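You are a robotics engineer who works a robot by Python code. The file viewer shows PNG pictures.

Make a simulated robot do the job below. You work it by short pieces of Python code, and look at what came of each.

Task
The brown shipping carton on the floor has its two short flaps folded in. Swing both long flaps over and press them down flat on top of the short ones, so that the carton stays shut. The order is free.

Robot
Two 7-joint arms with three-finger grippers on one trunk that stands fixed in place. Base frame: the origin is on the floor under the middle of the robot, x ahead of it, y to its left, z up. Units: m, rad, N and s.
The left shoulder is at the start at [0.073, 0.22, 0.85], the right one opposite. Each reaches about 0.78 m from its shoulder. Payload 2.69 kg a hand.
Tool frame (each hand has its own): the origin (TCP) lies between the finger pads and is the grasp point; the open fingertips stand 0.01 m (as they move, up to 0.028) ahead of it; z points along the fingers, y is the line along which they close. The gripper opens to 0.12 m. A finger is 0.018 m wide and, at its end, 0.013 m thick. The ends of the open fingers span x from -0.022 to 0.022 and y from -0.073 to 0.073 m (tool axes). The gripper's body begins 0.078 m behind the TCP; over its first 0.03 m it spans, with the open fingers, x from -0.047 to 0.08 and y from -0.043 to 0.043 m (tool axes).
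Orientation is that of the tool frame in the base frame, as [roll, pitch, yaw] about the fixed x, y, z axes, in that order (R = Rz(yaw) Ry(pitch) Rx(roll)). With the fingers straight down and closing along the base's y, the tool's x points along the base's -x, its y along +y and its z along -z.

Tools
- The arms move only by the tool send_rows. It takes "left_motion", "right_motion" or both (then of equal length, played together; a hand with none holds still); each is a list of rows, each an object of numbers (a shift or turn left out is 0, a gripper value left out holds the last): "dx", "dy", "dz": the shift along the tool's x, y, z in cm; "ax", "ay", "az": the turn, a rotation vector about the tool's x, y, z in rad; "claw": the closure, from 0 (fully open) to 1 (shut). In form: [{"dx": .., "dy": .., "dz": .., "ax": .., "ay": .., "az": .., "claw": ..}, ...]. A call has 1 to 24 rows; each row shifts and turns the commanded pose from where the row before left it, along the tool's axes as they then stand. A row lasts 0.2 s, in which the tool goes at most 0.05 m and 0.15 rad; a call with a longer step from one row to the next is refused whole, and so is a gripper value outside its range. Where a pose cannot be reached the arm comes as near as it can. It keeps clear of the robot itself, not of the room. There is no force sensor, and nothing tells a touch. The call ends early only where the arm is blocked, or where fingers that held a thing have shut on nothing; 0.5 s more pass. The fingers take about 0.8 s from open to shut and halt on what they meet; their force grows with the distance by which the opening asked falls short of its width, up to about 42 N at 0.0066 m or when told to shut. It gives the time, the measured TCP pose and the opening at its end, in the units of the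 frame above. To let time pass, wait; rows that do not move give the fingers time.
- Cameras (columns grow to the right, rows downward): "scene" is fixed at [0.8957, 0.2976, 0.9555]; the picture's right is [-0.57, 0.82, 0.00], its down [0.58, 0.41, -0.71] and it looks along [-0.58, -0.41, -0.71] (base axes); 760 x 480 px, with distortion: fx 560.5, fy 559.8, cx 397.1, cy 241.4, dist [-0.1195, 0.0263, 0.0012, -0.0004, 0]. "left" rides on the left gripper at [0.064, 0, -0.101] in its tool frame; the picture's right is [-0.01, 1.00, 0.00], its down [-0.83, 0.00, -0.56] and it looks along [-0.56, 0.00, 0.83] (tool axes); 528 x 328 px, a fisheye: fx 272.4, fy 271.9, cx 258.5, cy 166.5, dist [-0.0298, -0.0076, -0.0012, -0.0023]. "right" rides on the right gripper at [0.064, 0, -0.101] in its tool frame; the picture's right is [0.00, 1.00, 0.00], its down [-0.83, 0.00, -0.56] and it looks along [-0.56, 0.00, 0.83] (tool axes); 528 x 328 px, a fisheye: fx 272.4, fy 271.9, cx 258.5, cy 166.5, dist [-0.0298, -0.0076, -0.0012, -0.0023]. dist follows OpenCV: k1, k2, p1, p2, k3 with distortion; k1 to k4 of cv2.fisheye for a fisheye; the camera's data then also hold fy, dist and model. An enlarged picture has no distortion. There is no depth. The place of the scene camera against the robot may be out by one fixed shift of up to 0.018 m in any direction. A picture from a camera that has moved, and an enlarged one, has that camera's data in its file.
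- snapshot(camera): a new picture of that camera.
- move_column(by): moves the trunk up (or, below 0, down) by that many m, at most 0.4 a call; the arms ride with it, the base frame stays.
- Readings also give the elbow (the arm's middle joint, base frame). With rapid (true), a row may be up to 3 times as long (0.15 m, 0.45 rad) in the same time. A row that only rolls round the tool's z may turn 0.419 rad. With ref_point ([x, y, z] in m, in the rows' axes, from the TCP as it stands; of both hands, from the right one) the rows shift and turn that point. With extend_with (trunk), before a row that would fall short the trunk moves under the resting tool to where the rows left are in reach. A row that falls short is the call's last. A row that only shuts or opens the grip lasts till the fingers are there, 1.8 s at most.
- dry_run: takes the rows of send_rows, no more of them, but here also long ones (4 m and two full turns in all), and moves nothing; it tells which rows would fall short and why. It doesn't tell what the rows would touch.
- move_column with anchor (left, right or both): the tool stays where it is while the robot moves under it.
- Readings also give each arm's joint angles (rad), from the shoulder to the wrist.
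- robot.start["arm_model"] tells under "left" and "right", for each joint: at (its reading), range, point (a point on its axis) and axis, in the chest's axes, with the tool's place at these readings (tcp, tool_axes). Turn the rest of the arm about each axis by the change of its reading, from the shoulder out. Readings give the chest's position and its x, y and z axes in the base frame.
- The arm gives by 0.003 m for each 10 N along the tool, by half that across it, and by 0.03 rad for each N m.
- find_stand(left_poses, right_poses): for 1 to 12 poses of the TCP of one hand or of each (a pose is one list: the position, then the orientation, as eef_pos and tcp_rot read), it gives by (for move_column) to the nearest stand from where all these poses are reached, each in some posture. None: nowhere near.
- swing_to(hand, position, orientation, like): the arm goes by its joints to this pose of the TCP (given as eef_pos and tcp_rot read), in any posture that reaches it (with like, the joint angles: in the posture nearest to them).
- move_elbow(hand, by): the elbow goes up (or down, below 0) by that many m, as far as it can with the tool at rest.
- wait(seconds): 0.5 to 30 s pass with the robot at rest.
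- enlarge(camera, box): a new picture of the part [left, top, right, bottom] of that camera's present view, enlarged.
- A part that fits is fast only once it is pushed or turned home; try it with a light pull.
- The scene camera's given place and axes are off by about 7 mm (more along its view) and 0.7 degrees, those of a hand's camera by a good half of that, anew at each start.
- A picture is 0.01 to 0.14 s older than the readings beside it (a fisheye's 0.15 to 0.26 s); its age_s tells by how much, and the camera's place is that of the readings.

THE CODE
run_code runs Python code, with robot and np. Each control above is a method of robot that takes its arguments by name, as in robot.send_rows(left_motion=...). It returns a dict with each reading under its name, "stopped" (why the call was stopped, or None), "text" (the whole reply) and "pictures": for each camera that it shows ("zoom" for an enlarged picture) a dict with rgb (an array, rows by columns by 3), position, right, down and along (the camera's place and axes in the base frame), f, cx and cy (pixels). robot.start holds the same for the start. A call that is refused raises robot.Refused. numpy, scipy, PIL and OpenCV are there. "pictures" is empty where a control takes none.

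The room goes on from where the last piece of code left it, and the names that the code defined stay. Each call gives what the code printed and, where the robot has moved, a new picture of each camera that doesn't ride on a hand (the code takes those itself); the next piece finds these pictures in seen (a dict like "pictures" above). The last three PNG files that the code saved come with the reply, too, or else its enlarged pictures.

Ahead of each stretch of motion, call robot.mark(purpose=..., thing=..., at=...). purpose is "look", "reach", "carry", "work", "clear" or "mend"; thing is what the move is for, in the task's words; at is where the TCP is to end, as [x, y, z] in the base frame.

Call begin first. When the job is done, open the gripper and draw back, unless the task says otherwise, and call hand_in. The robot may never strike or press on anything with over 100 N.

Request:
begin()

```text
The code runs in /workdir/runs/start0.
time: 0.0
left_eef_pos: [0.5073, 0.2416, 0.6233]
left_tcp_rot: [-3.141, 0.001, -3.14]
left_grip_width: 0.1196
left_joint angles: [2.937, 0.035, -0.037, 1.58, 0.005, -0.731, -0.054]
left_elbow: [0.3073, 0.2285, 1.0239]
right_eef_pos: [0.4925, -0.2343, 0.53]
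right_tcp_rot: [-3.14, -0.001, 3.141]
right_grip_width: 0.1199
right_joint angles: [2.724, 0.131, 0.089, 1.604, -0.293, -0.513, 0.188]
right_elbow: [0.3352, -0.2562, 0.9712]
trunk travel left (down, up): [-0.218, 0.22]
chest position: [0.0571, -0.0013, 0.8607]
chest axes: [[0.81, -0.0002, -0.5864], [0.0002, 1.0, 0.0], [0.5864, -0.0001, 0.81]]
at 0 s; pictures: scene
```

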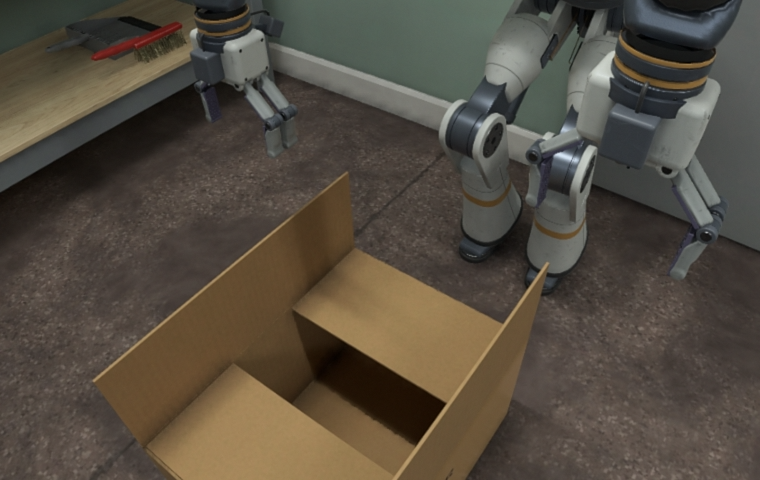

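```python
import json
print(robot.start.keys())
print(robot.start['arm_model'])
from PIL import Image
P={}
for c in ['scene','left','right']:
    r=robot.snapshot(camera=c)
    p=r['pictures'][c]; P[c]=p
    print(c,{k:v for k,v in p.items() if k!='rgb'})
    Image.fromarray(p['rgb']).resize((p['rgb'].shape[1]*2,p['rgb'].shape[0]*2),Image.LANCZOS).save(c+'.png')
print(r['text'])
```

```text
dict_keys(['stopped', 'text', 'time', 'left_eef_pos', 'left_tcp_rot', 'left_grip_width', 'left_joint angles', 'left_elbow', 'right_eef_pos', 'right_tcp_rot', 'right_grip_width', 'right_joint angles', 'right_elbow', 'trunk travel left (down, up)', 'chest position', 'chest axes', 'pictures', 'arm_model'])
{'left': {'at': [2.93704, 0.03491, -0.03578, 1.57935, 0.00454, -0.73059, -0.05341], 'range': [[-1.15192, 2.96706], [-0.40143, 2.56563], [-2.56563, 2.56563], [0.03491, 2.51327], [-2.86234, 2.86234], [-2.00713, 2.00713], [-3.00197, 3.00197]], 'point': [[0.02, 0.1542, 0.0], [0.02, 0.2202, 0.0], [0.0377, 0.2233, 0.0855], [0.1068, 0.2314, 0.2792], [0.1968, 0.2354, 0.2886], [0.3753, 0.2419, 0.2497], [0.4075, 0.2419, 0.2052]], 'axis': [[0.0, -1.0, 0.0], [-0.9792, 0.0, 0.2031], [-0.2029, -0.0349, -0.9786], [-0.0422, 0.9988, -0.0268], [-0.9765, -0.0355, 0.2125], [0.0431, -0.9986, 0.0312], [-0.5865, 0.0, 0.81]], 'slides': [False, False, False, False, False, False, False], 'tcp': [0.5045, 0.2419, 0.0712], 'tool_axes': [[-0.81, 0.0002, -0.5865], [0.0001, 1.0, 0.0001], [0.5865, 0.0, -0.81]]}, 'right': {'at': [2.72446, 0.13125, 0.08866, 1.60343, -0.29322, -0.51365, 0.18832], 'range': [[-1.15192, 2.96706], [-0.40143, 2.56563], [-2.56563, 2.56563], [0.03491, 2.51327], [-2.86234, 2.86234], [-2.00713, 2.00713], [-3.00197, 3.00197]], 'point': [[0.02, -0.1542, 0.0], [0.02, -0.2202, 0.0], [0.0551, -0.2316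, 0.0792], [0.1629, -0.2558, 0.2528], [0.2527, -0.2515, 0.2418], [0.4175, -0.2347, 0.1646], [0.4498, -0.2347, 0.12]], 'axis': [[0.0, -1.0, 0.0], [0.9142, 0.0, -0.4052], [0.4017, -0.1308, 0.9064], [-0.0281, 0.9875, 0.155], [0.9018, 0.092, -0.4224], [0.1516, -0.9823, 0.1097], [0.5865, 0.0, -0.8099]], 'slides': [False, False, False, False, False, False, False], 'tcp': [0.5468, -0.2347, -0.0139], 'tool_axes': [[-0.8099, 0.0002, -0.5865], [0.0001, 1.0, 0.0001], [0.5865, 0.0, -0.8099]]}}
scene {'position': array([0.8957, 0.2976, 0.9555]), 'right': array([-0.5741,  0.8188,  0.    ]), 'down': array([ 0.5799,  0.4065, -0.706 ]), 'along': array([-0.5781, -0.4053, -0.7082]), 'f': 560.5, 'cx': 397.1, 'cy': 241.4, 'fy': 559.8, 'dist': array([-0.1195,  0.0263,  0.0012, -0.0004,  0.    ]), 'model': 'radial', 'age_s': 0.05}
left {'position': array([0.4429, 0.242 , 0.7251]), 'right': array([4.8e-03, 1.0e+00, 4.0e-04]), 'down': array([ 0.8308, -0.0041,  0.5567]), 'along': array([ 0.5567, -0.0023, -0.8308]), 'f': 272.4, 'cx': 258.5, 'cy': 166.5, 'fy': 271.9, 'dist': array([-0.0298, -0.0076, -0.0012, -0.0023]), 'model': 'fisheye', 'age_s': 0.174}
right {'position': array([ 0.4291, -0.2344,  0.63  ]), 'right': array([-4.5e-03,  1.0e+00, -3.0e-04]), 'down': array([0.8306, 0.0039, 0.5568]), 'along': array([ 0.5568,  0.0023, -0.8306]), 'f': 272.4, 'cx': 258.5, 'cy': 166.5, 'fy': 271.9, 'dist': array([-0.0298, -0.0076, -0.0012, -0.0023]), 'model': 'fisheye', 'age_s': 0.223}
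taken
at 0 s; pictures: scene.png, left.png, right.png
```

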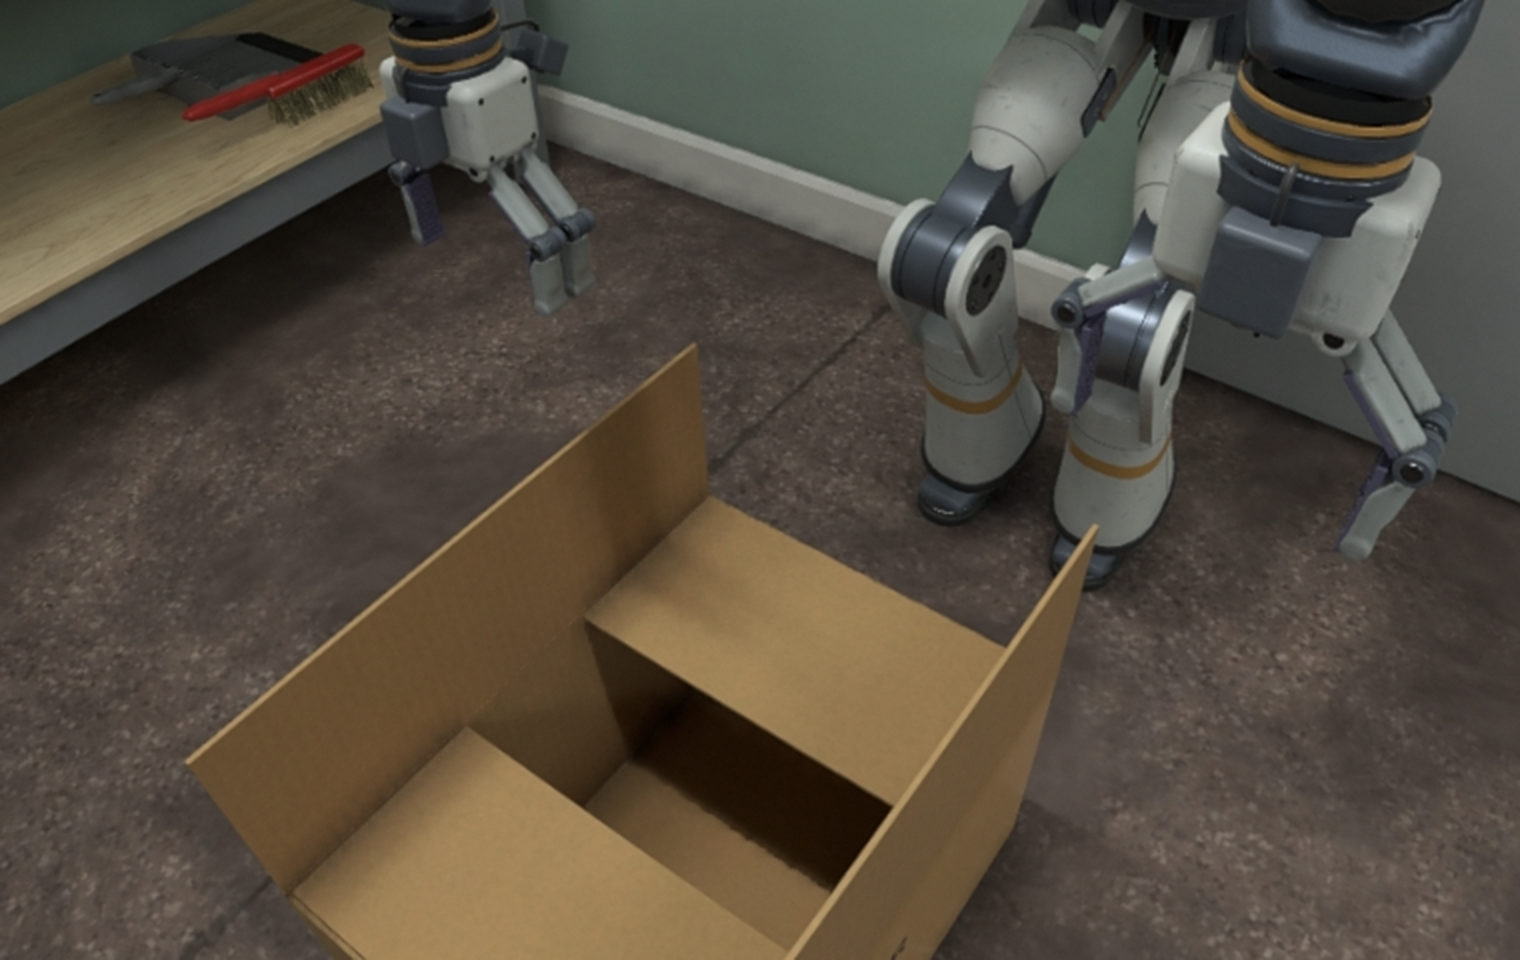

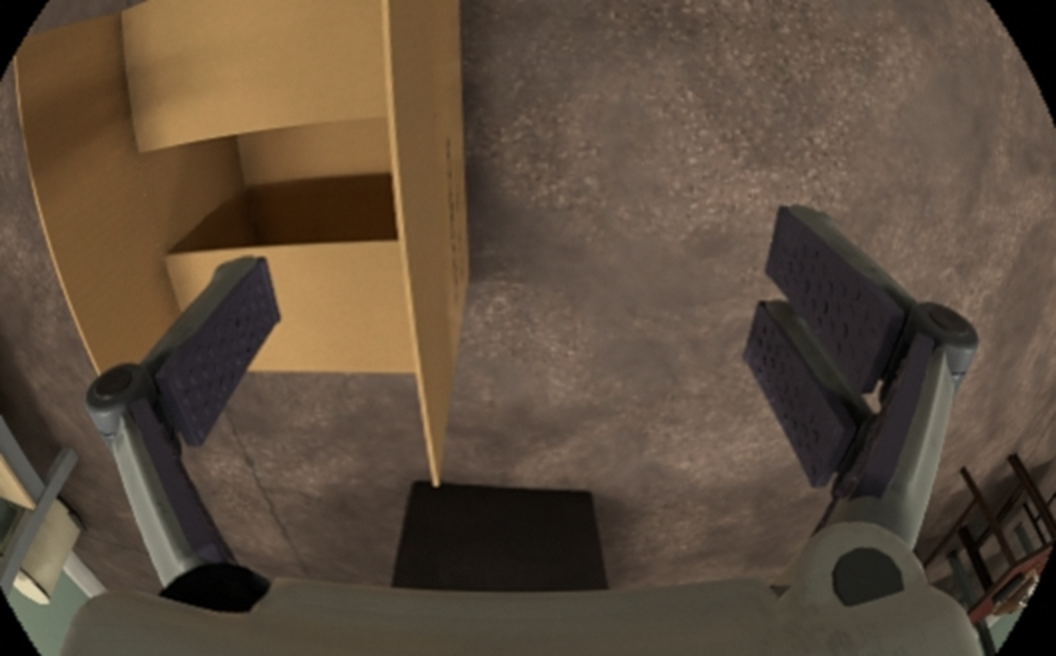

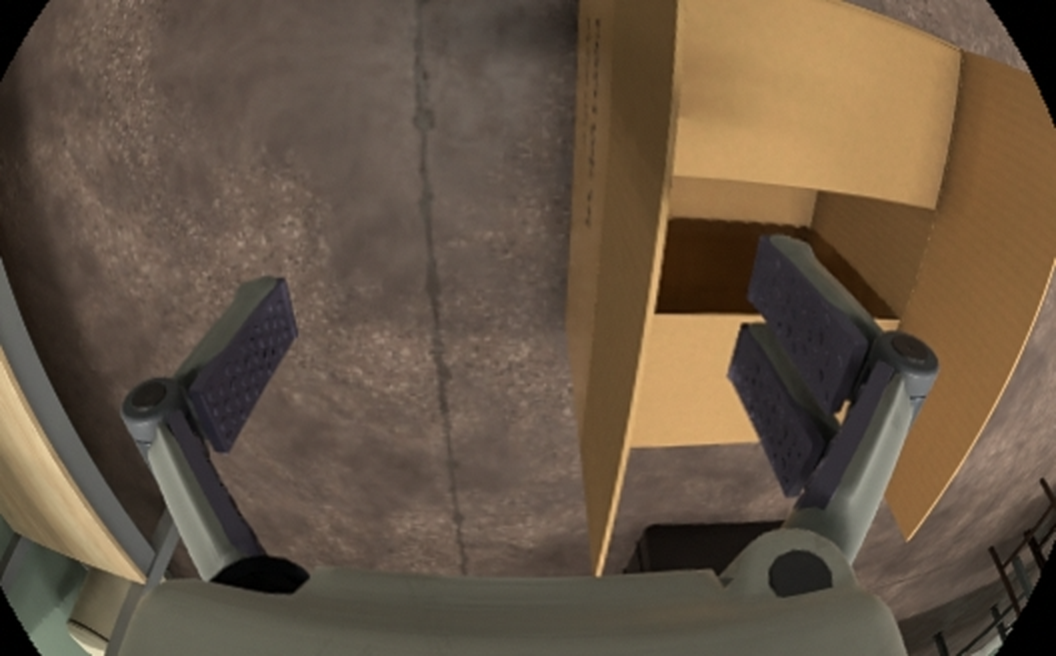

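```python
import cv2
def ray(p,u,v):
    K=np.array([[p['f'],0,p['cx']],[0,p.get('fy',p['f']),p['cy']],[0,0,1]])
    pt=np.array([[[u,v]]],float)
    if p.get('model')=='fisheye':
        n=cv2.fisheye.undistortPoints(pt,K,np.array(p['dist']))[0,0]
    elif 'dist' in p and p['dist'] is not None:
        n=cv2.undistortPointsIter(pt,K,np.array(p['dist']),None,None,(3,100,1e-9))[0,0]
    else:
        n=np.array([(u-p['cx'])/p['f'],(v-p['cy'])/p.get('fy',p['f'])])
    d=n[0]*p['right']+n[1]*p['down']+p['along']
    return np.array(p['position']),d/np.linalg.norm(d)
def proj(p,X):
    X=np.atleast_2d(np.array(X,float))-p['position']
    C=np.stack([X@p['right'],X@p['down'],X@p['along']],1)
    if p.get('model')=='fisheye':
        r=np.hypot(C[:,0],C[:,1]); th=np.arctan2(r,C[:,2]); k=p['dist']
        td=th*(1+k[0]*th**2+k[1]*th**4+k[2]*th**6+k[3]*th**8)
        n=C[:,:2]/np.maximum(r,1e-9)[:,None]*td[:,None]
    else:
        n=C[:,:2]/C[:,2:]
        if p.get('dist') is not None:
            k1,k2,p1,p2,k3=p['dist']; x,y=n.T; r2=x*x+y*y; f=1+k1*r2+k2*r2**2+k3*r2**3
            n=np.stack([x*f+2*p1*x*y+p2*(r2+2*x*x),y*f+p1*(r2+2*y*y)+2*p2*x*y],1)
    return n*[p['f'],p.get('fy',p['f'])]+[p['cx'],p['cy']]
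def tri(rs):
    A=np.zeros((3,3));b=np.zeros(3)
    for o,d in rs:
        M=np.eye(3)-np.outer(d,d);A+=M;b+=M@o
    X=np.linalg.solve(A,b)
    return X,[float(np.linalg.norm(np.cross(X-o,d))) for o,d in rs]
def h(u,v): return ((u+.5)/2-.5,(v+.5)/2-.5)
obs={
'Rtop_far':[('scene',188,762),('right',599,575)],
'Ltop_far':[('left',436,485),('right',909,540)],
'Rh_near':[('scene',710,497),('left',122,12)],
'Rh_far':[('scene',291,895)],
'nearflap_R':[('scene',586,615),('left',139,152)],
'farflap_R':[('scene',467,727),('left',167,255)],
'Rtop_near':[('scene',695,344)],
'Ltop_near':[('scene',1095,524)],
'Lh_near':[('right',961,49)],
'nearflap_L':[('right',936,208)],
'farflap_L':[('right',899,320)],
}
np.set_printoptions(precision=4,suppress=True)
for k,v in obs.items():
    if len(v)>1: print(k,tri([ray(P[c],*h(u,w)) for c,u,w in v]))
from scipy.optimize import least_squares
def model(q):
    cx,cy,yaw,L,W,H,F,aR,aL,S,bn,bf=q
    Rz=np.array([[np.cos(yaw),-np.sin(yaw),0],[np.sin(yaw),np.cos(yaw),0],[0,0,1]])
    m={}
    for nm,s,a in(('R',-1,aR),('L',1,aL)):
        for e,t,b in(('near',-1,bn),('far',1,bf)):
            m[f'{nm}h_{e}']=[t*L/2,s*W/2,H]
            m[f'{nm}b_{e}']=[t*L/2,s*W/2,0]
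            m[f'{nm}top_{e}']=[t*L/2,s*(W/2+F*np.sin(a)),H+F*np.cos(a)]
            m[f'{e}flap_{nm}']=[t*(L/2-S*np.cos(b)),s*(W/2-0.004),H+S*np.sin(b)]
    return {k:Rz@np.array(v)+[cx,cy,0] for k,v in m.items()}
def res(q):
    m=model(q);r=[]
    for k,v in obs.items():
        for c,u,w in v: r+=list(proj(P[c],m[k])[0]-h(u,w))
    return r
s=least_squares(res,[.6,0,0,.4,.3,.25,.15,.1,.1,.15,0,0]);q=s.x
print(q,np.round(s.fun,1))
M=model(q)
for k,v in M.items():print(k,v)
def overlay(p,M,name,sc=2):
    im=cv2.resize(p['rgb'],None,fx=sc,fy=sc,interpolation=cv2.INTER_CUBIC).copy()
    E=[]
    for n in 'RL':
        E+=[(f'{n}h_near',f'{n}h_far'),(f'{n}top_near',f'{n}top_far'),(f'{n}b_near',f'{n}b_far')]
        for e in('near','far'):E+=[(f'{n}h_{e}',f'{n}top_{e}'),(f'{n}h_{e}',f'{n}b_{e}')]
    for e in('near','far'):E+=[(f'Rh_{e}',f'Lh_{e}'),(f'{e}flap_R',f'{e}flap_L')]
    for a,b in E:
        pts=(proj(p,np.linspace(M[a],M[b],30))+.5)*sc-.5
        for t in pts: cv2.circle(im,(int(round(t[0])),int(round(t[1]))),1,(0,255,255),-1)
    Image.fromarray(im).save(name)
for c in P: overlay(P[c],M,c+'.png')
```

```text
Rtop_far (array([ 0.8287, -0.1695,  0.4008]), [0.0061303135532302456, 0.006130313553230197])
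Ltop_far (array([0.8269, 0.1652, 0.4058]), [0.002957274361216051, 0.00295727436121612])
Rh_near (array([ 0.3637, -0.1694,  0.2347]), [0.0019803895993028764, 0.0019803895993028195])
nearflap_R (array([ 0.5298, -0.1679,  0.237 ]), [0.0018900961993543184, 0.0018900961993543485])
farflap_R (array([ 0.6611, -0.1709,  0.2304]), [0.00016150131818006323, 0.00016150131817996044])
[ 0.5997  0.0003 -0.008   0.4628  0.3353  0.2368  0.1687  0.0095  0.0063
  0.1667  0.0394  0.0218] [ 2.2 -0.2 -3.2  5.3  1.1  3.3 -0.5 -0.1  0.1  0.2  1.6  0.8 -0.2 -1.4
 -0.4 -0.5  1.1  2.   0.9 -0.3  0.2  2.5  1.2  1.9 -2.3  3.3  1.1 -4.4
  1.2 -3.   0.8 -2.3]
Rh_near [ 0.367  -0.1654  0.2368]
Rb_near [ 0.367  -0.1654  0.    ]
Rtop_near [ 0.367  -0.1671  0.4055]
nearflap_R [ 0.5336 -0.1628  0.2434]
Rh_far [ 0.8298 -0.1692  0.2368]
Rb_far [ 0.8298 -0.1692  0.    ]
Rtop_far [ 0.8297 -0.1708  0.4055]
farflap_R [ 0.6631 -0.1638  0.2405]
Lh_near [0.3697 0.1698 0.2368]
Lb_near [0.3697 0.1698 0.    ]
Ltop_near [0.3697 0.1709 0.4055]
nearflap_L [0.5362 0.1645 0.2434]
Lh_far [0.8324 0.1661 0.2368]
Lb_far [0.8324 0.1661 0.    ]
Ltop_far [0.8325 0.1672 0.4055]
farflap_L [0.6657 0.1634 0.2405]
at 0 s; pictures: scene.png, left.png, right.png
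```

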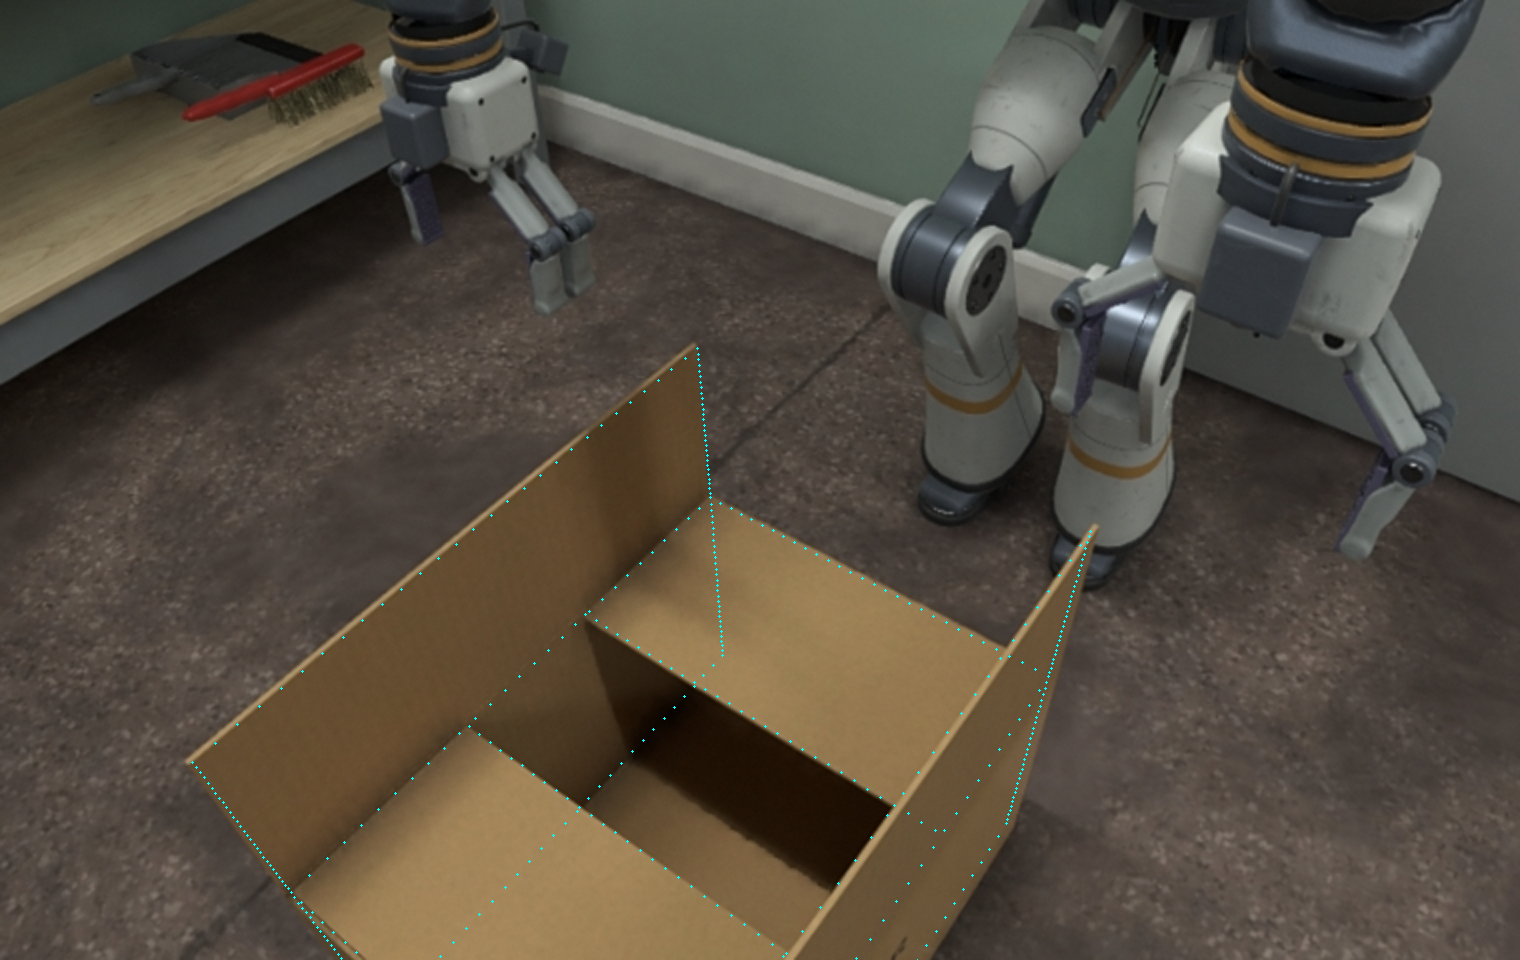

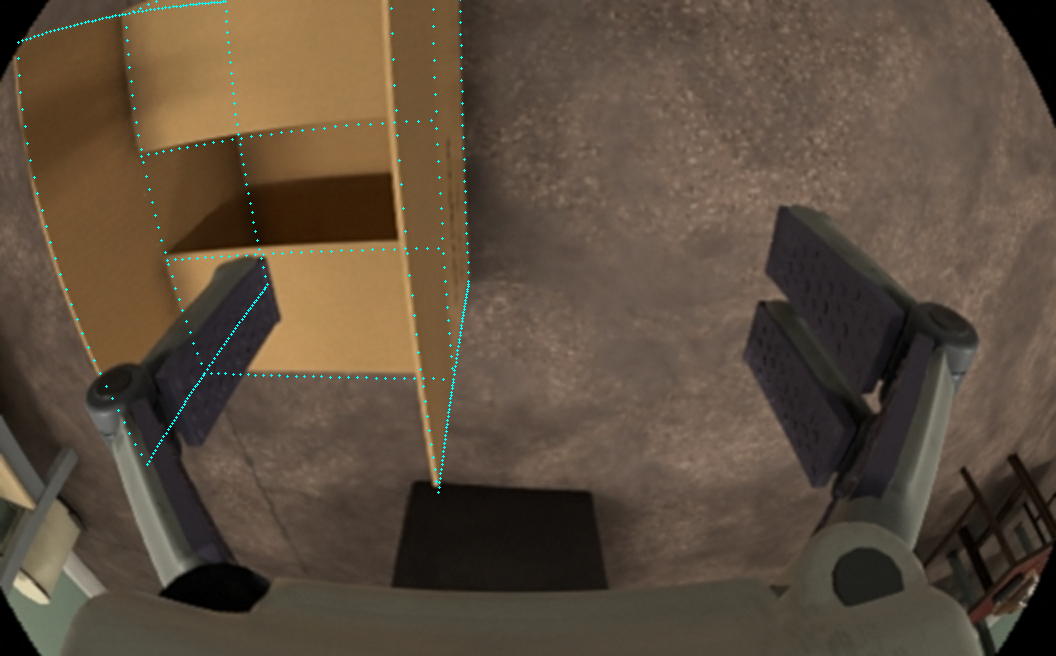

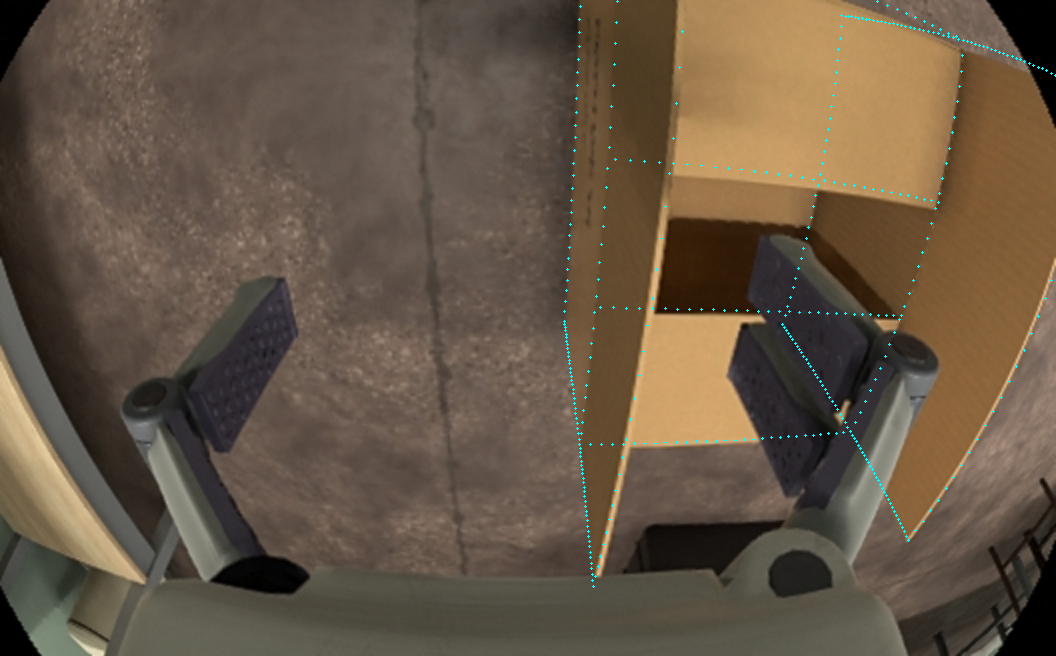

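```python
from scipy.spatial.transform import Rotation as Rot, Slerp
R0=np.diag([-1.,1,-1])
def Rt(s,tin,tf):
    # s=+1 left, -1 right; fingers lean inward by tin, forward by tf
    return Rot.from_rotvec([-s*tin,0,0]).as_matrix()@Rot.from_rotvec([0,-tf,0]).as_matrix()@R0
print(Rt(1,.5,.2)[:,2],Rt(-1,.5,.2)[:,2])
def pose(p,R): return [float(x) for x in list(p)+list(Rot.from_matrix(R).as_euler('xyz'))]
for x in (0.52,0.56,0.6):
  for tf in (0,0.2,0.35):
    ps={}
    for s_,n in((1,'left'),(-1,'right')):
        R=Rt(s_,0.45,tf)
        ps[n+'_poses']=[pose([x,s_*y,z],R) for y,z in((0.22,0.375),(0.12,0.35),(0.07,0.27),(0.07,0.24))]
    r=robot.find_stand(**ps); print(x,tf,r['text'])
for i,b in enumerate([[280,220,400,330],[100,340,280,480]]):
    r=robot.enlarge(camera='scene',box=b); Image.fromarray(r['pictures']['zoom']['rgb']).save(f'z{i}.png')
r=robot.enlarge(camera='scene',box=[160,0,330,170]); Image.fromarray(r['pictures']['zoom']['rgb']).save(f'z2.png')
```

```text
[ 0.1987 -0.4699 -0.8601] [ 0.1987  0.4699 -0.8601]
0.52 0 by: -0.2
0.52 0.2 by: -0.2
0.52 0.35 by: -0.2
0.56 0 by: -0.2
0.56 0.2 by: -0.2
0.56 0.35 by: -0.2
0.6 0 by: -0.2
0.6 0.2 by: -0.2
0.6 0.35 by: -0.2
at 0 s; pictures: scene, z0.png, z1.png, z2.png
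```

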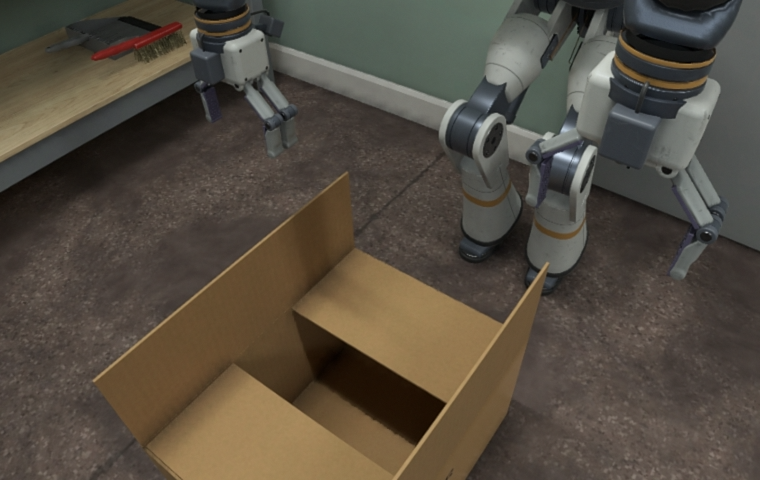

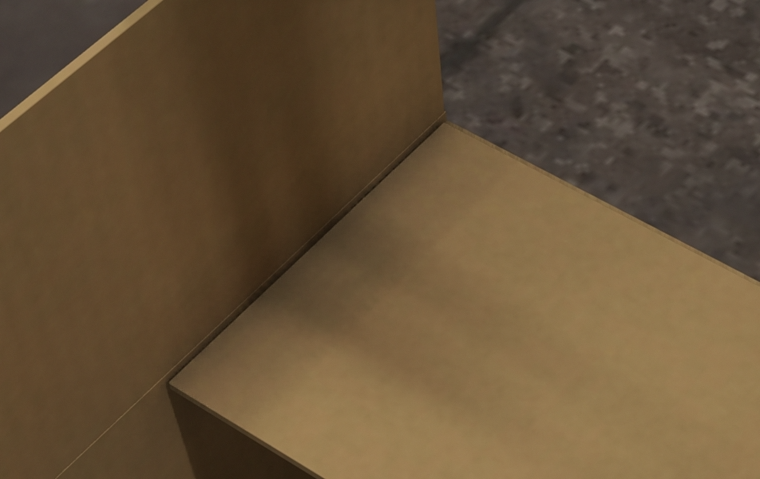

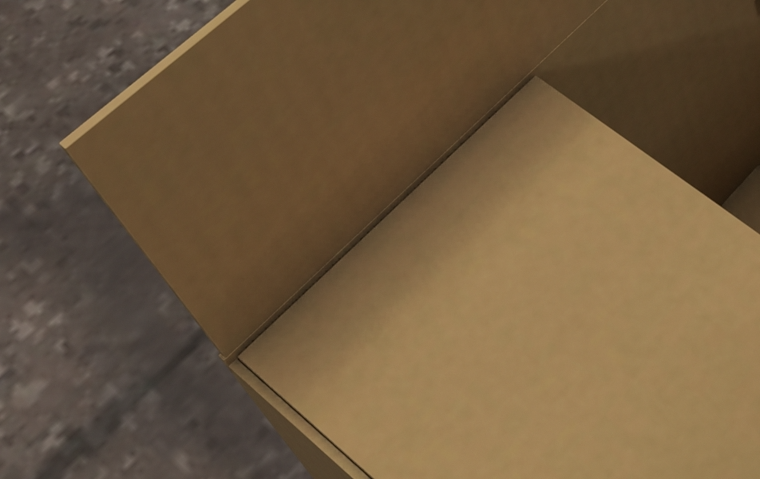

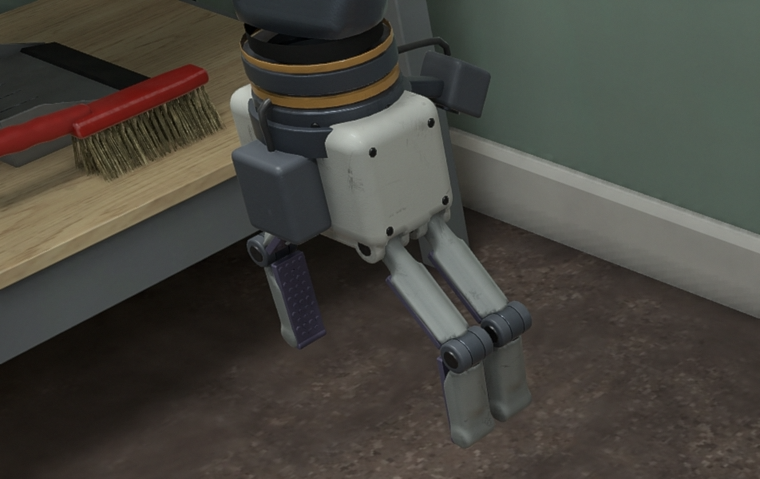

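```python
def getpose(r,n): return np.array(r[n+'_eef_pos']),Rot.from_euler('xyz',r[n+'_tcp_rot']).as_matrix()
def mkrows(p0,R0_,path,claw=None):
    rows=[];p=p0;R=R0_
    for i,(p1,R1) in enumerate(path):
        d=R.T@(np.array(p1)-p)*100; a=Rot.from_matrix(R.T@R1).as_rotvec()
        row=dict(dx=float(d[0]),dy=float(d[1]),dz=float(d[2]),ax=float(a[0]),ay=float(a[1]),az=float(a[2]))
        if claw is not None: row['claw']=float(claw[i] if hasattr(claw,'__len__') else claw)
        rows.append(row);p=np.array(p1);R=R1
    return rows
def line(p0,Ra,p1,Rb,n,ease=True):
    sl=Slerp([0,1],Rot.from_matrix([Ra,Rb]));out=[]
    for i in range(1,n+1):
        t=i/n
        if ease:t=0.5*t+0.5*(3*t*t-2*t**3)
        out.append((p0+(np.array(p1)-p0)*t,sl(min(t,1)).as_matrix()))
    return out
HS=((1,'left'),(-1,'right'))
last=robot.start
X0=0.57;TIN=0.45
mo={}
for s_,n in HS:
    p,R=getpose(last,n)
    mo[n+'_motion']=mkrows(p,R,line(p,R,[X0,s_*0.23,0.58],Rt(s_,TIN,0),6),claw=[.25,.5,.75,1,1,1])
print(robot.dry_run(**mo)['text'])
```

```text
every row is in reach
at 0 s; pictures: scene
```

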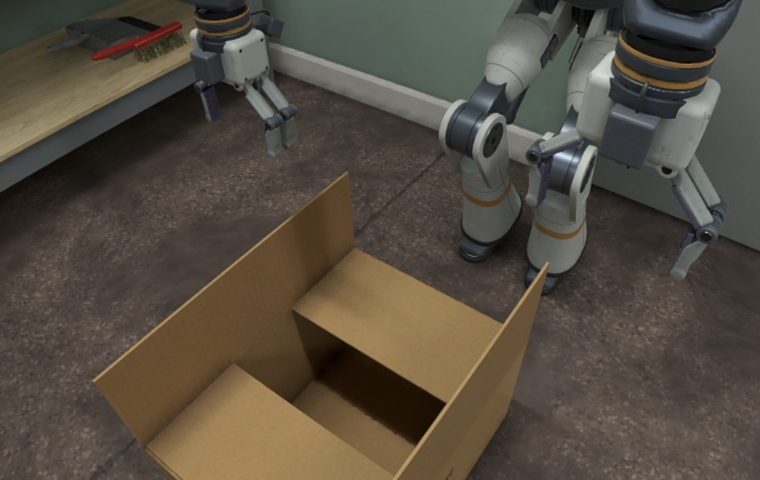

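```python
robot.mark(purpose='reach',thing='both long flaps of the carton',at=[X0,0.23,0.38])
last=robot.send_rows(**mo);print(last['text'])
def snaps(Mm=None):
    Q={}
    for c in ['scene','left','right']:
        p=robot.snapshot(camera=c)['pictures'][c];Q[c]=p
        if Mm is not None: overlay(p,Mm,c+'.png')
        else: Image.fromarray(cv2.resize(p['rgb'],None,fx=2,fy=2,interpolation=cv2.INTER_CUBIC)).save(c+'.png')
    return Q
P1=snaps()
if not last['stopped']:
    last=robot.move_column(by=-0.2);print(last['text'])
P2=snaps(M)
```

```text
time: 1.8
left_eef_pos: [0.5705, 0.2291, 0.5821]
left_tcp_rot: [-2.696, 0.0, -3.14]
left_grip_width: 0.0
left_joint angles: [2.564, 0.351, 0.215, 1.056, 0.131, -0.993, -0.312]
left_elbow: [0.3413, 0.3167, 0.9241]
right_eef_pos: [0.5689, -0.2299, 0.5803]
right_tcp_rot: [2.686, 0.004, 3.14]
right_grip_width: 0.0005
right_joint angles: [2.525, 0.463, 0.426, 1.065, -0.134, -0.983, -0.18]
right_elbow: [0.3337, -0.3407, 0.9106]
left joints allow a turn about the tool's z of: [3.142, -3.665]
right joints allow a turn about the tool's z of: [3.665, -3.142]
trunk travel left (down, up): [-0.218, 0.22]
chest position: [0.057, -0.0014, 0.8608]
chest axes: [[0.8101, 0.0001, -0.5863], [0.0, 1.0, 0.0001], [0.5863, -0.0001, 0.8101]]
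time: 4.7
left_eef_pos: [0.5705, 0.2312, 0.3808]
left_tcp_rot: [-2.691, -0.005, -3.141]
left_grip_width: 0.0
left_joint angles: [2.948, 0.459, 0.201, 1.428, 0.037, -0.806, -0.293]
left_elbow: [0.3666, 0.3417, 0.7546]
right_eef_pos: [0.5698, -0.2305, 0.3794]
right_tcp_rot: [2.695, -0.001, 3.141]
right_grip_width: 0.0005
right_joint angles: [2.936, 0.518, 0.279, 1.44, -0.101, -0.796, -0.201]
right_elbow: [0.3603, -0.3565, 0.7516]
trunk travel left (down, up): [-0.018, 0.42]
chest position: [0.1148, 0.0005, 0.6569]
chest axes: [[0.6735, 0.0, -0.7392], [0.0, 1.0, 0.0], [0.7392, 0.0, 0.6735]]
at 5 s; pictures: scene, scene.png, left.png, right.png
```

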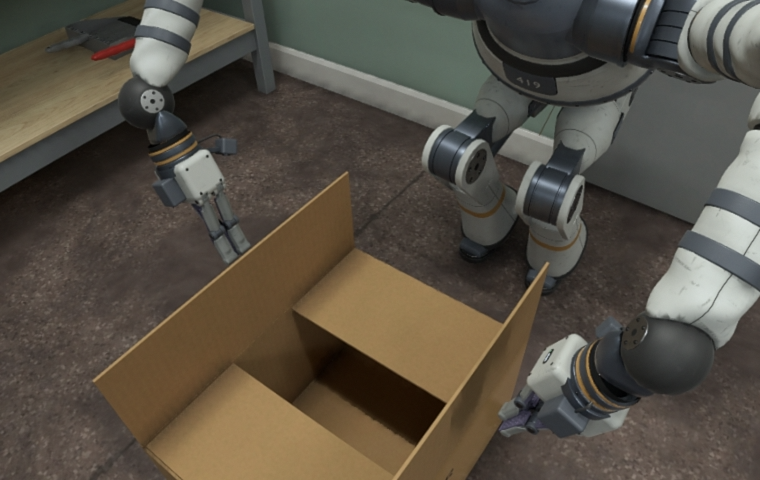

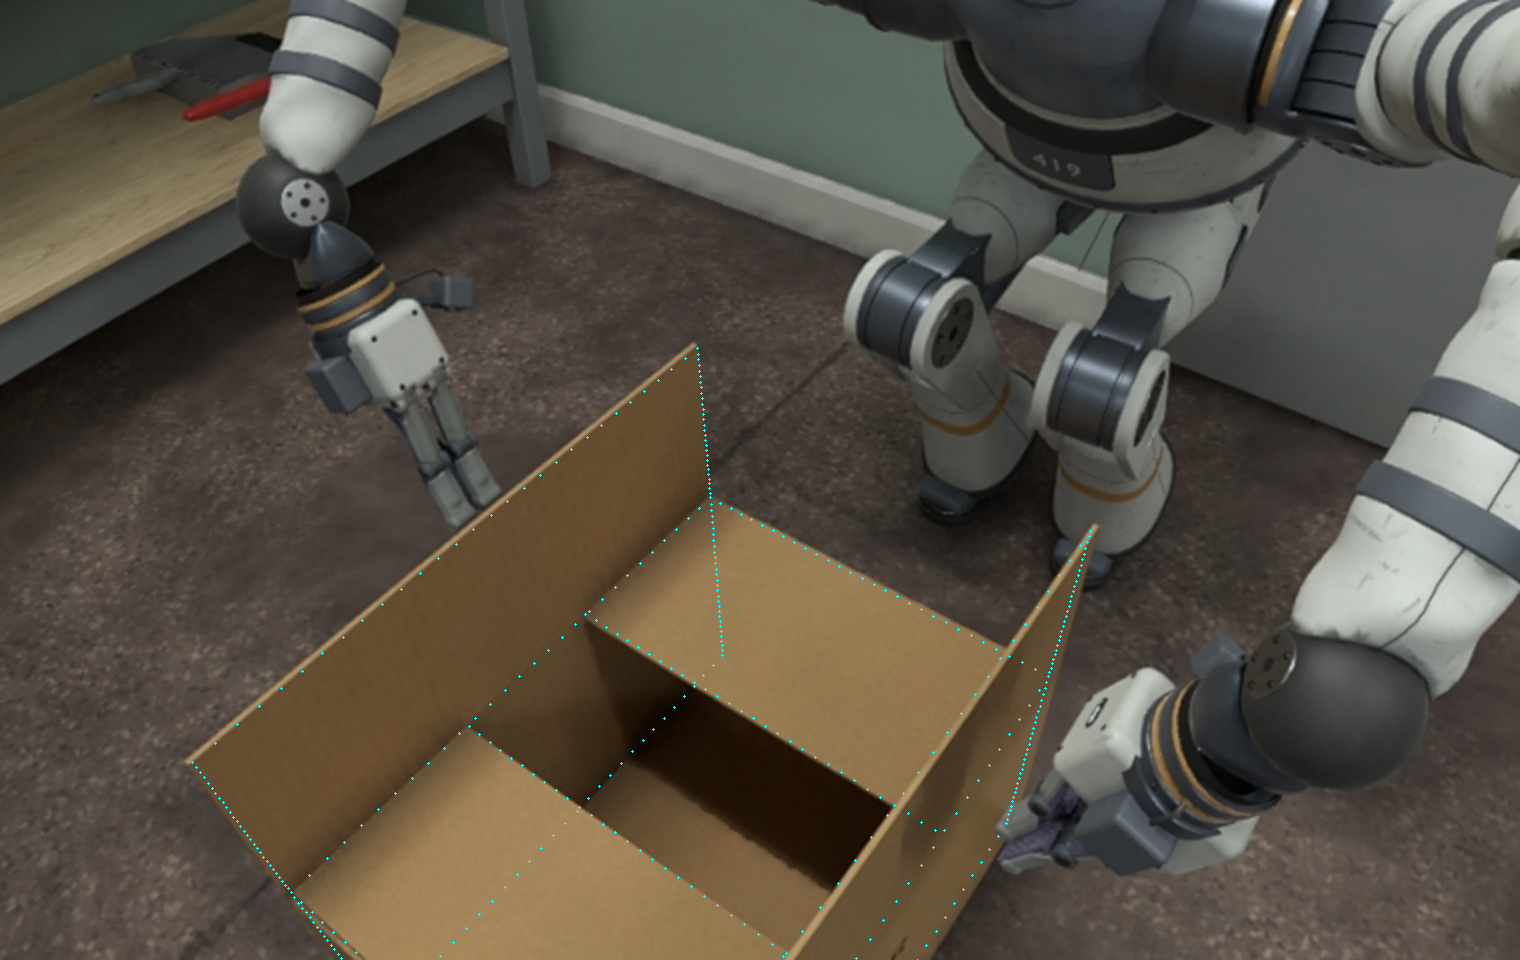

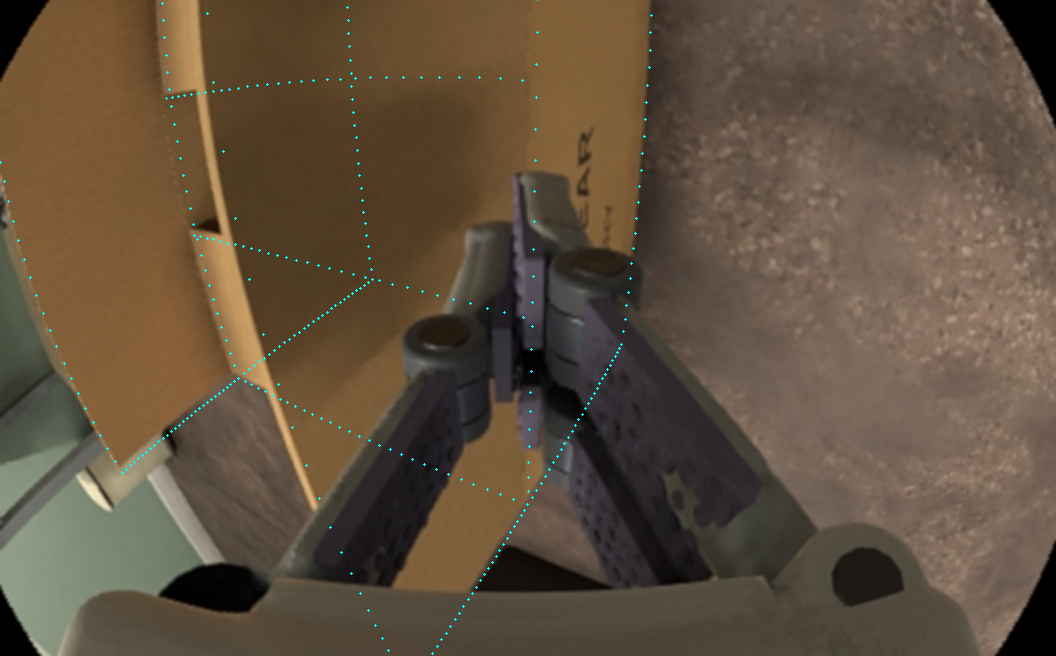

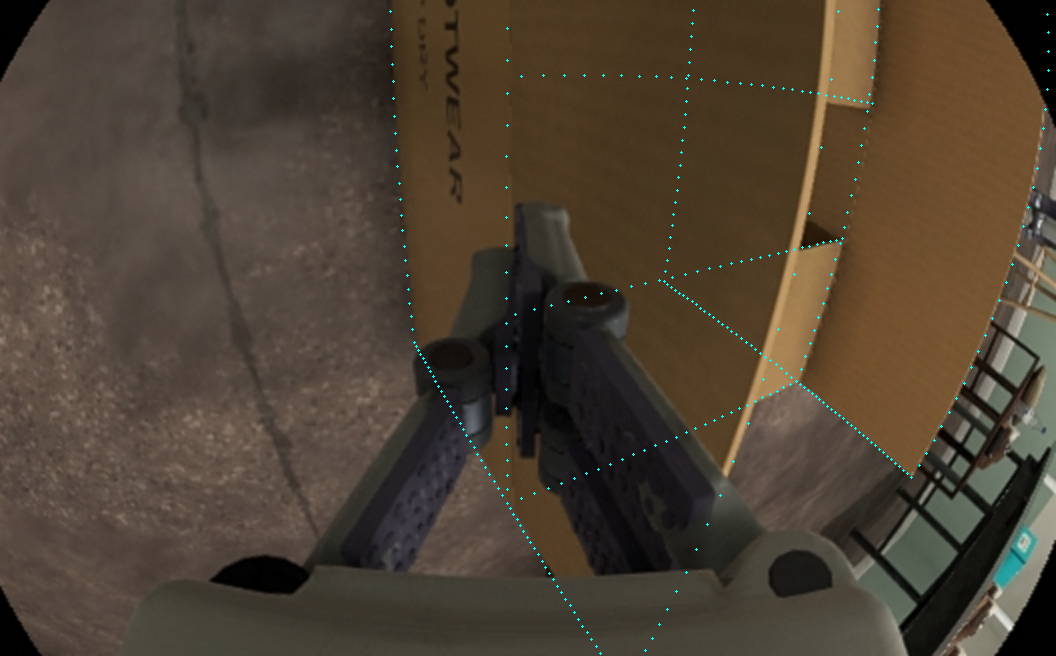

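```python
for n,pts in(('left',[(490,225,.009),(540,173,.022)]),('right',[(495,249,.009),(540,204,.022)])):
    p,R=getpose(last,n)
    for u,v,x in pts:
        o,d=ray(P2[n],*h(u,v));o=R.T@(o-p);d=R.T@d
        print(n,o+d*(x-o[0])/d[0])
# scene check of the tips
for n,box in(('left',[470,350,600,460]),('right',[180,190,290,290])):
    z=robot.enlarge(camera='scene',box=box)['pictures']['zoom'];im=z['rgb'].copy()
    p,R=getpose(last,n)
    for zz,col in((0,(255,0,0)),(.01,(255,255,0)),(.02,(0,255,0)),(.028,(0,255,255))):
        for x,y in((-.022,.013),(.022,.013),(-.022,0),(-.009,-.013),(.009,-.013)):
            t=proj(z,p+R@[x,y,zz])[0];cv2.circle(im,(int(t[0]),int(t[1])),2,col,-1)
    Image.fromarray(im).save(n+'_z.png')
TIP=0.026;YH=0.168;ZH=0.237;TH=0.003
def yc(x): return 0.0003-0.008*(x-0.6)
def arcpose(s_,th,rad,tin,x=X0,gap=0):
    R=Rt(s_,tin,0)
    u=np.array([0,-s_*np.sin(th),np.cos(th)]);nn=np.array([0,s_*np.cos(th),np.sin(th)])
    hp=np.array([x,yc(x)+s_*YH,ZH])
    off=max(-(R@np.array([0,y,0]))@nn for y in(-.011,.011))
    tip=hp+u*rad+nn*(TH+off+gap)
    return tip-R[:,2]*TIP,R
RAD=0.12
degs=[-10,-4,2,9,17,25,33,41,49,57,64,71,77,82,86,89,90]
mo={}
for s_,n in HS:
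    p,R=getpose(last,n)
    path=[arcpose(s_,np.radians(d),RAD,TIN-0.1*max(d,0)/90) for d in degs]
    if s_==1: print(np.array([a for a,b in path]))
    mo[n+'_motion']=mkrows(p,R,path+[arcpose(s_,np.radians(105),RAD,TIN-0.1)])
print(robot.dry_run(**mo)['text'])
```

```text
left [ 0.009  -0.0095  0.0332]
left [0.022  0.0037 0.0378]
right [ 0.009  -0.0046  0.0173]
right [0.022  0.0059 0.0138]
[[0.57   0.2141 0.3762]
 [0.57   0.2014 0.3792]
 [0.57   0.1883 0.3808]
 [0.57   0.1728 0.3809]
 [0.57   0.155  0.3787]
 [0.57   0.1377 0.3738]
 [0.57   0.1212 0.3664]
 [0.57   0.1059 0.3566]
 [0.57   0.0922 0.3446]
 [0.57   0.0805 0.3307]
 [0.57   0.072  0.3172]
 [0.57   0.0656 0.3035]
 [0.57   0.0619 0.2927]
 [0.57   0.0596 0.2834]
 [0.57   0.0583 0.2758]
 [0.57   0.0576 0.2701]
 [0.57   0.0575 0.2682]]
every row is in reach
at 5 s; pictures: scene, left_z.png, right_z.png
```

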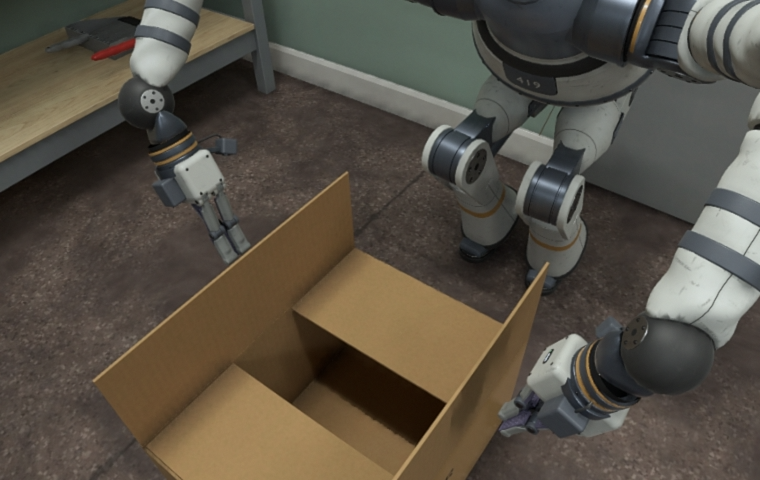

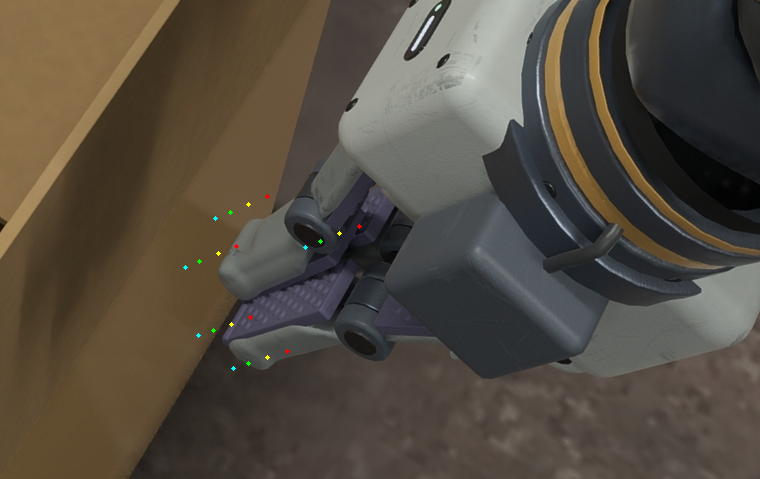

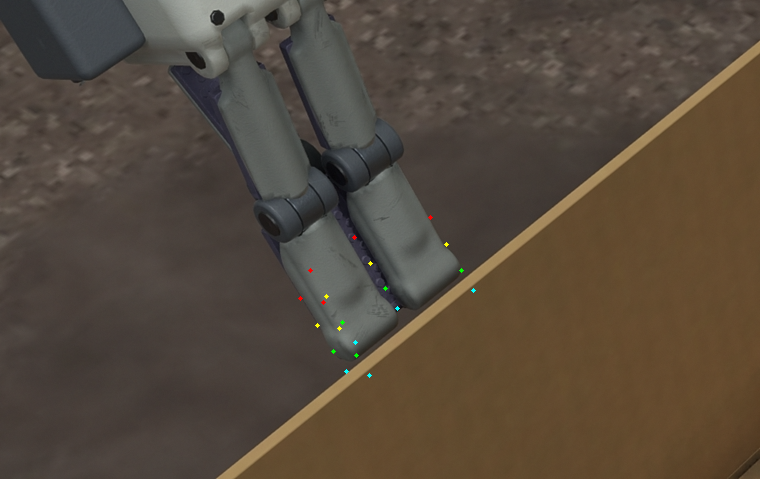

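```python
degs=[-9,-3,4,12,21,30,39,48,57,65,72,79,84,88,90]
mo={};cmd={}
for s_,n in HS:
    p,R=getpose(last,n)
    path=[arcpose(s_,np.radians(d),RAD,TIN-0.1*max(d,0)/90) for d in degs]
    mo[n+'_motion']=mkrows(p,R,path);cmd[n]=path[-1]
robot.mark(purpose='work',thing='both long flaps of the carton',at=[float(v) for v in cmd['left'][0]])
last=robot.send_rows(**mo);print(last['text']);print(cmd['left'][0],cmd['right'][0])
q2=q.copy();q2[7]=q2[8]=-np.pi/2;q2[6]=q2[4]/2-.001
Mf=model(q2)
P3=snaps(Mf)
```

```text
time: 8.1
left_eef_pos: [0.5701, 0.0587, 0.2733]
left_tcp_rot: [-2.787, 0.0, 3.135]
left_grip_width: 0.0
left_joint angles: [2.651, -0.009, 0.302, 1.304, 0.129, -0.504, -0.037]
left_elbow: [0.418, 0.2085, 0.6894]
right_eef_pos: [0.5695, -0.0542, 0.2742]
right_tcp_rot: [2.785, 0.006, -3.14]
right_grip_width: 0.0005
right_joint angles: [2.637, 0.03, 0.365, 1.309, -0.007, -0.489, 0.061]
right_elbow: [0.4161, -0.22, 0.6851]
left joints allow a turn about the tool's z of: [3.665, -3.316]
right joints allow a turn about the tool's z of: [3.491, -3.665]
trunk travel left (down, up): [-0.018, 0.42]
chest position: [0.1132, 0.0007, 0.658]
chest axes: [[0.675, 0.0, -0.7378], [0.0, 1.0, 0.0], [0.7378, 0.0, 0.675]]
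[0.57   0.0575 0.2682] [ 0.57   -0.0564  0.2682]
at 8 s; pictures: scene, scene.png, left.png, right.png
```

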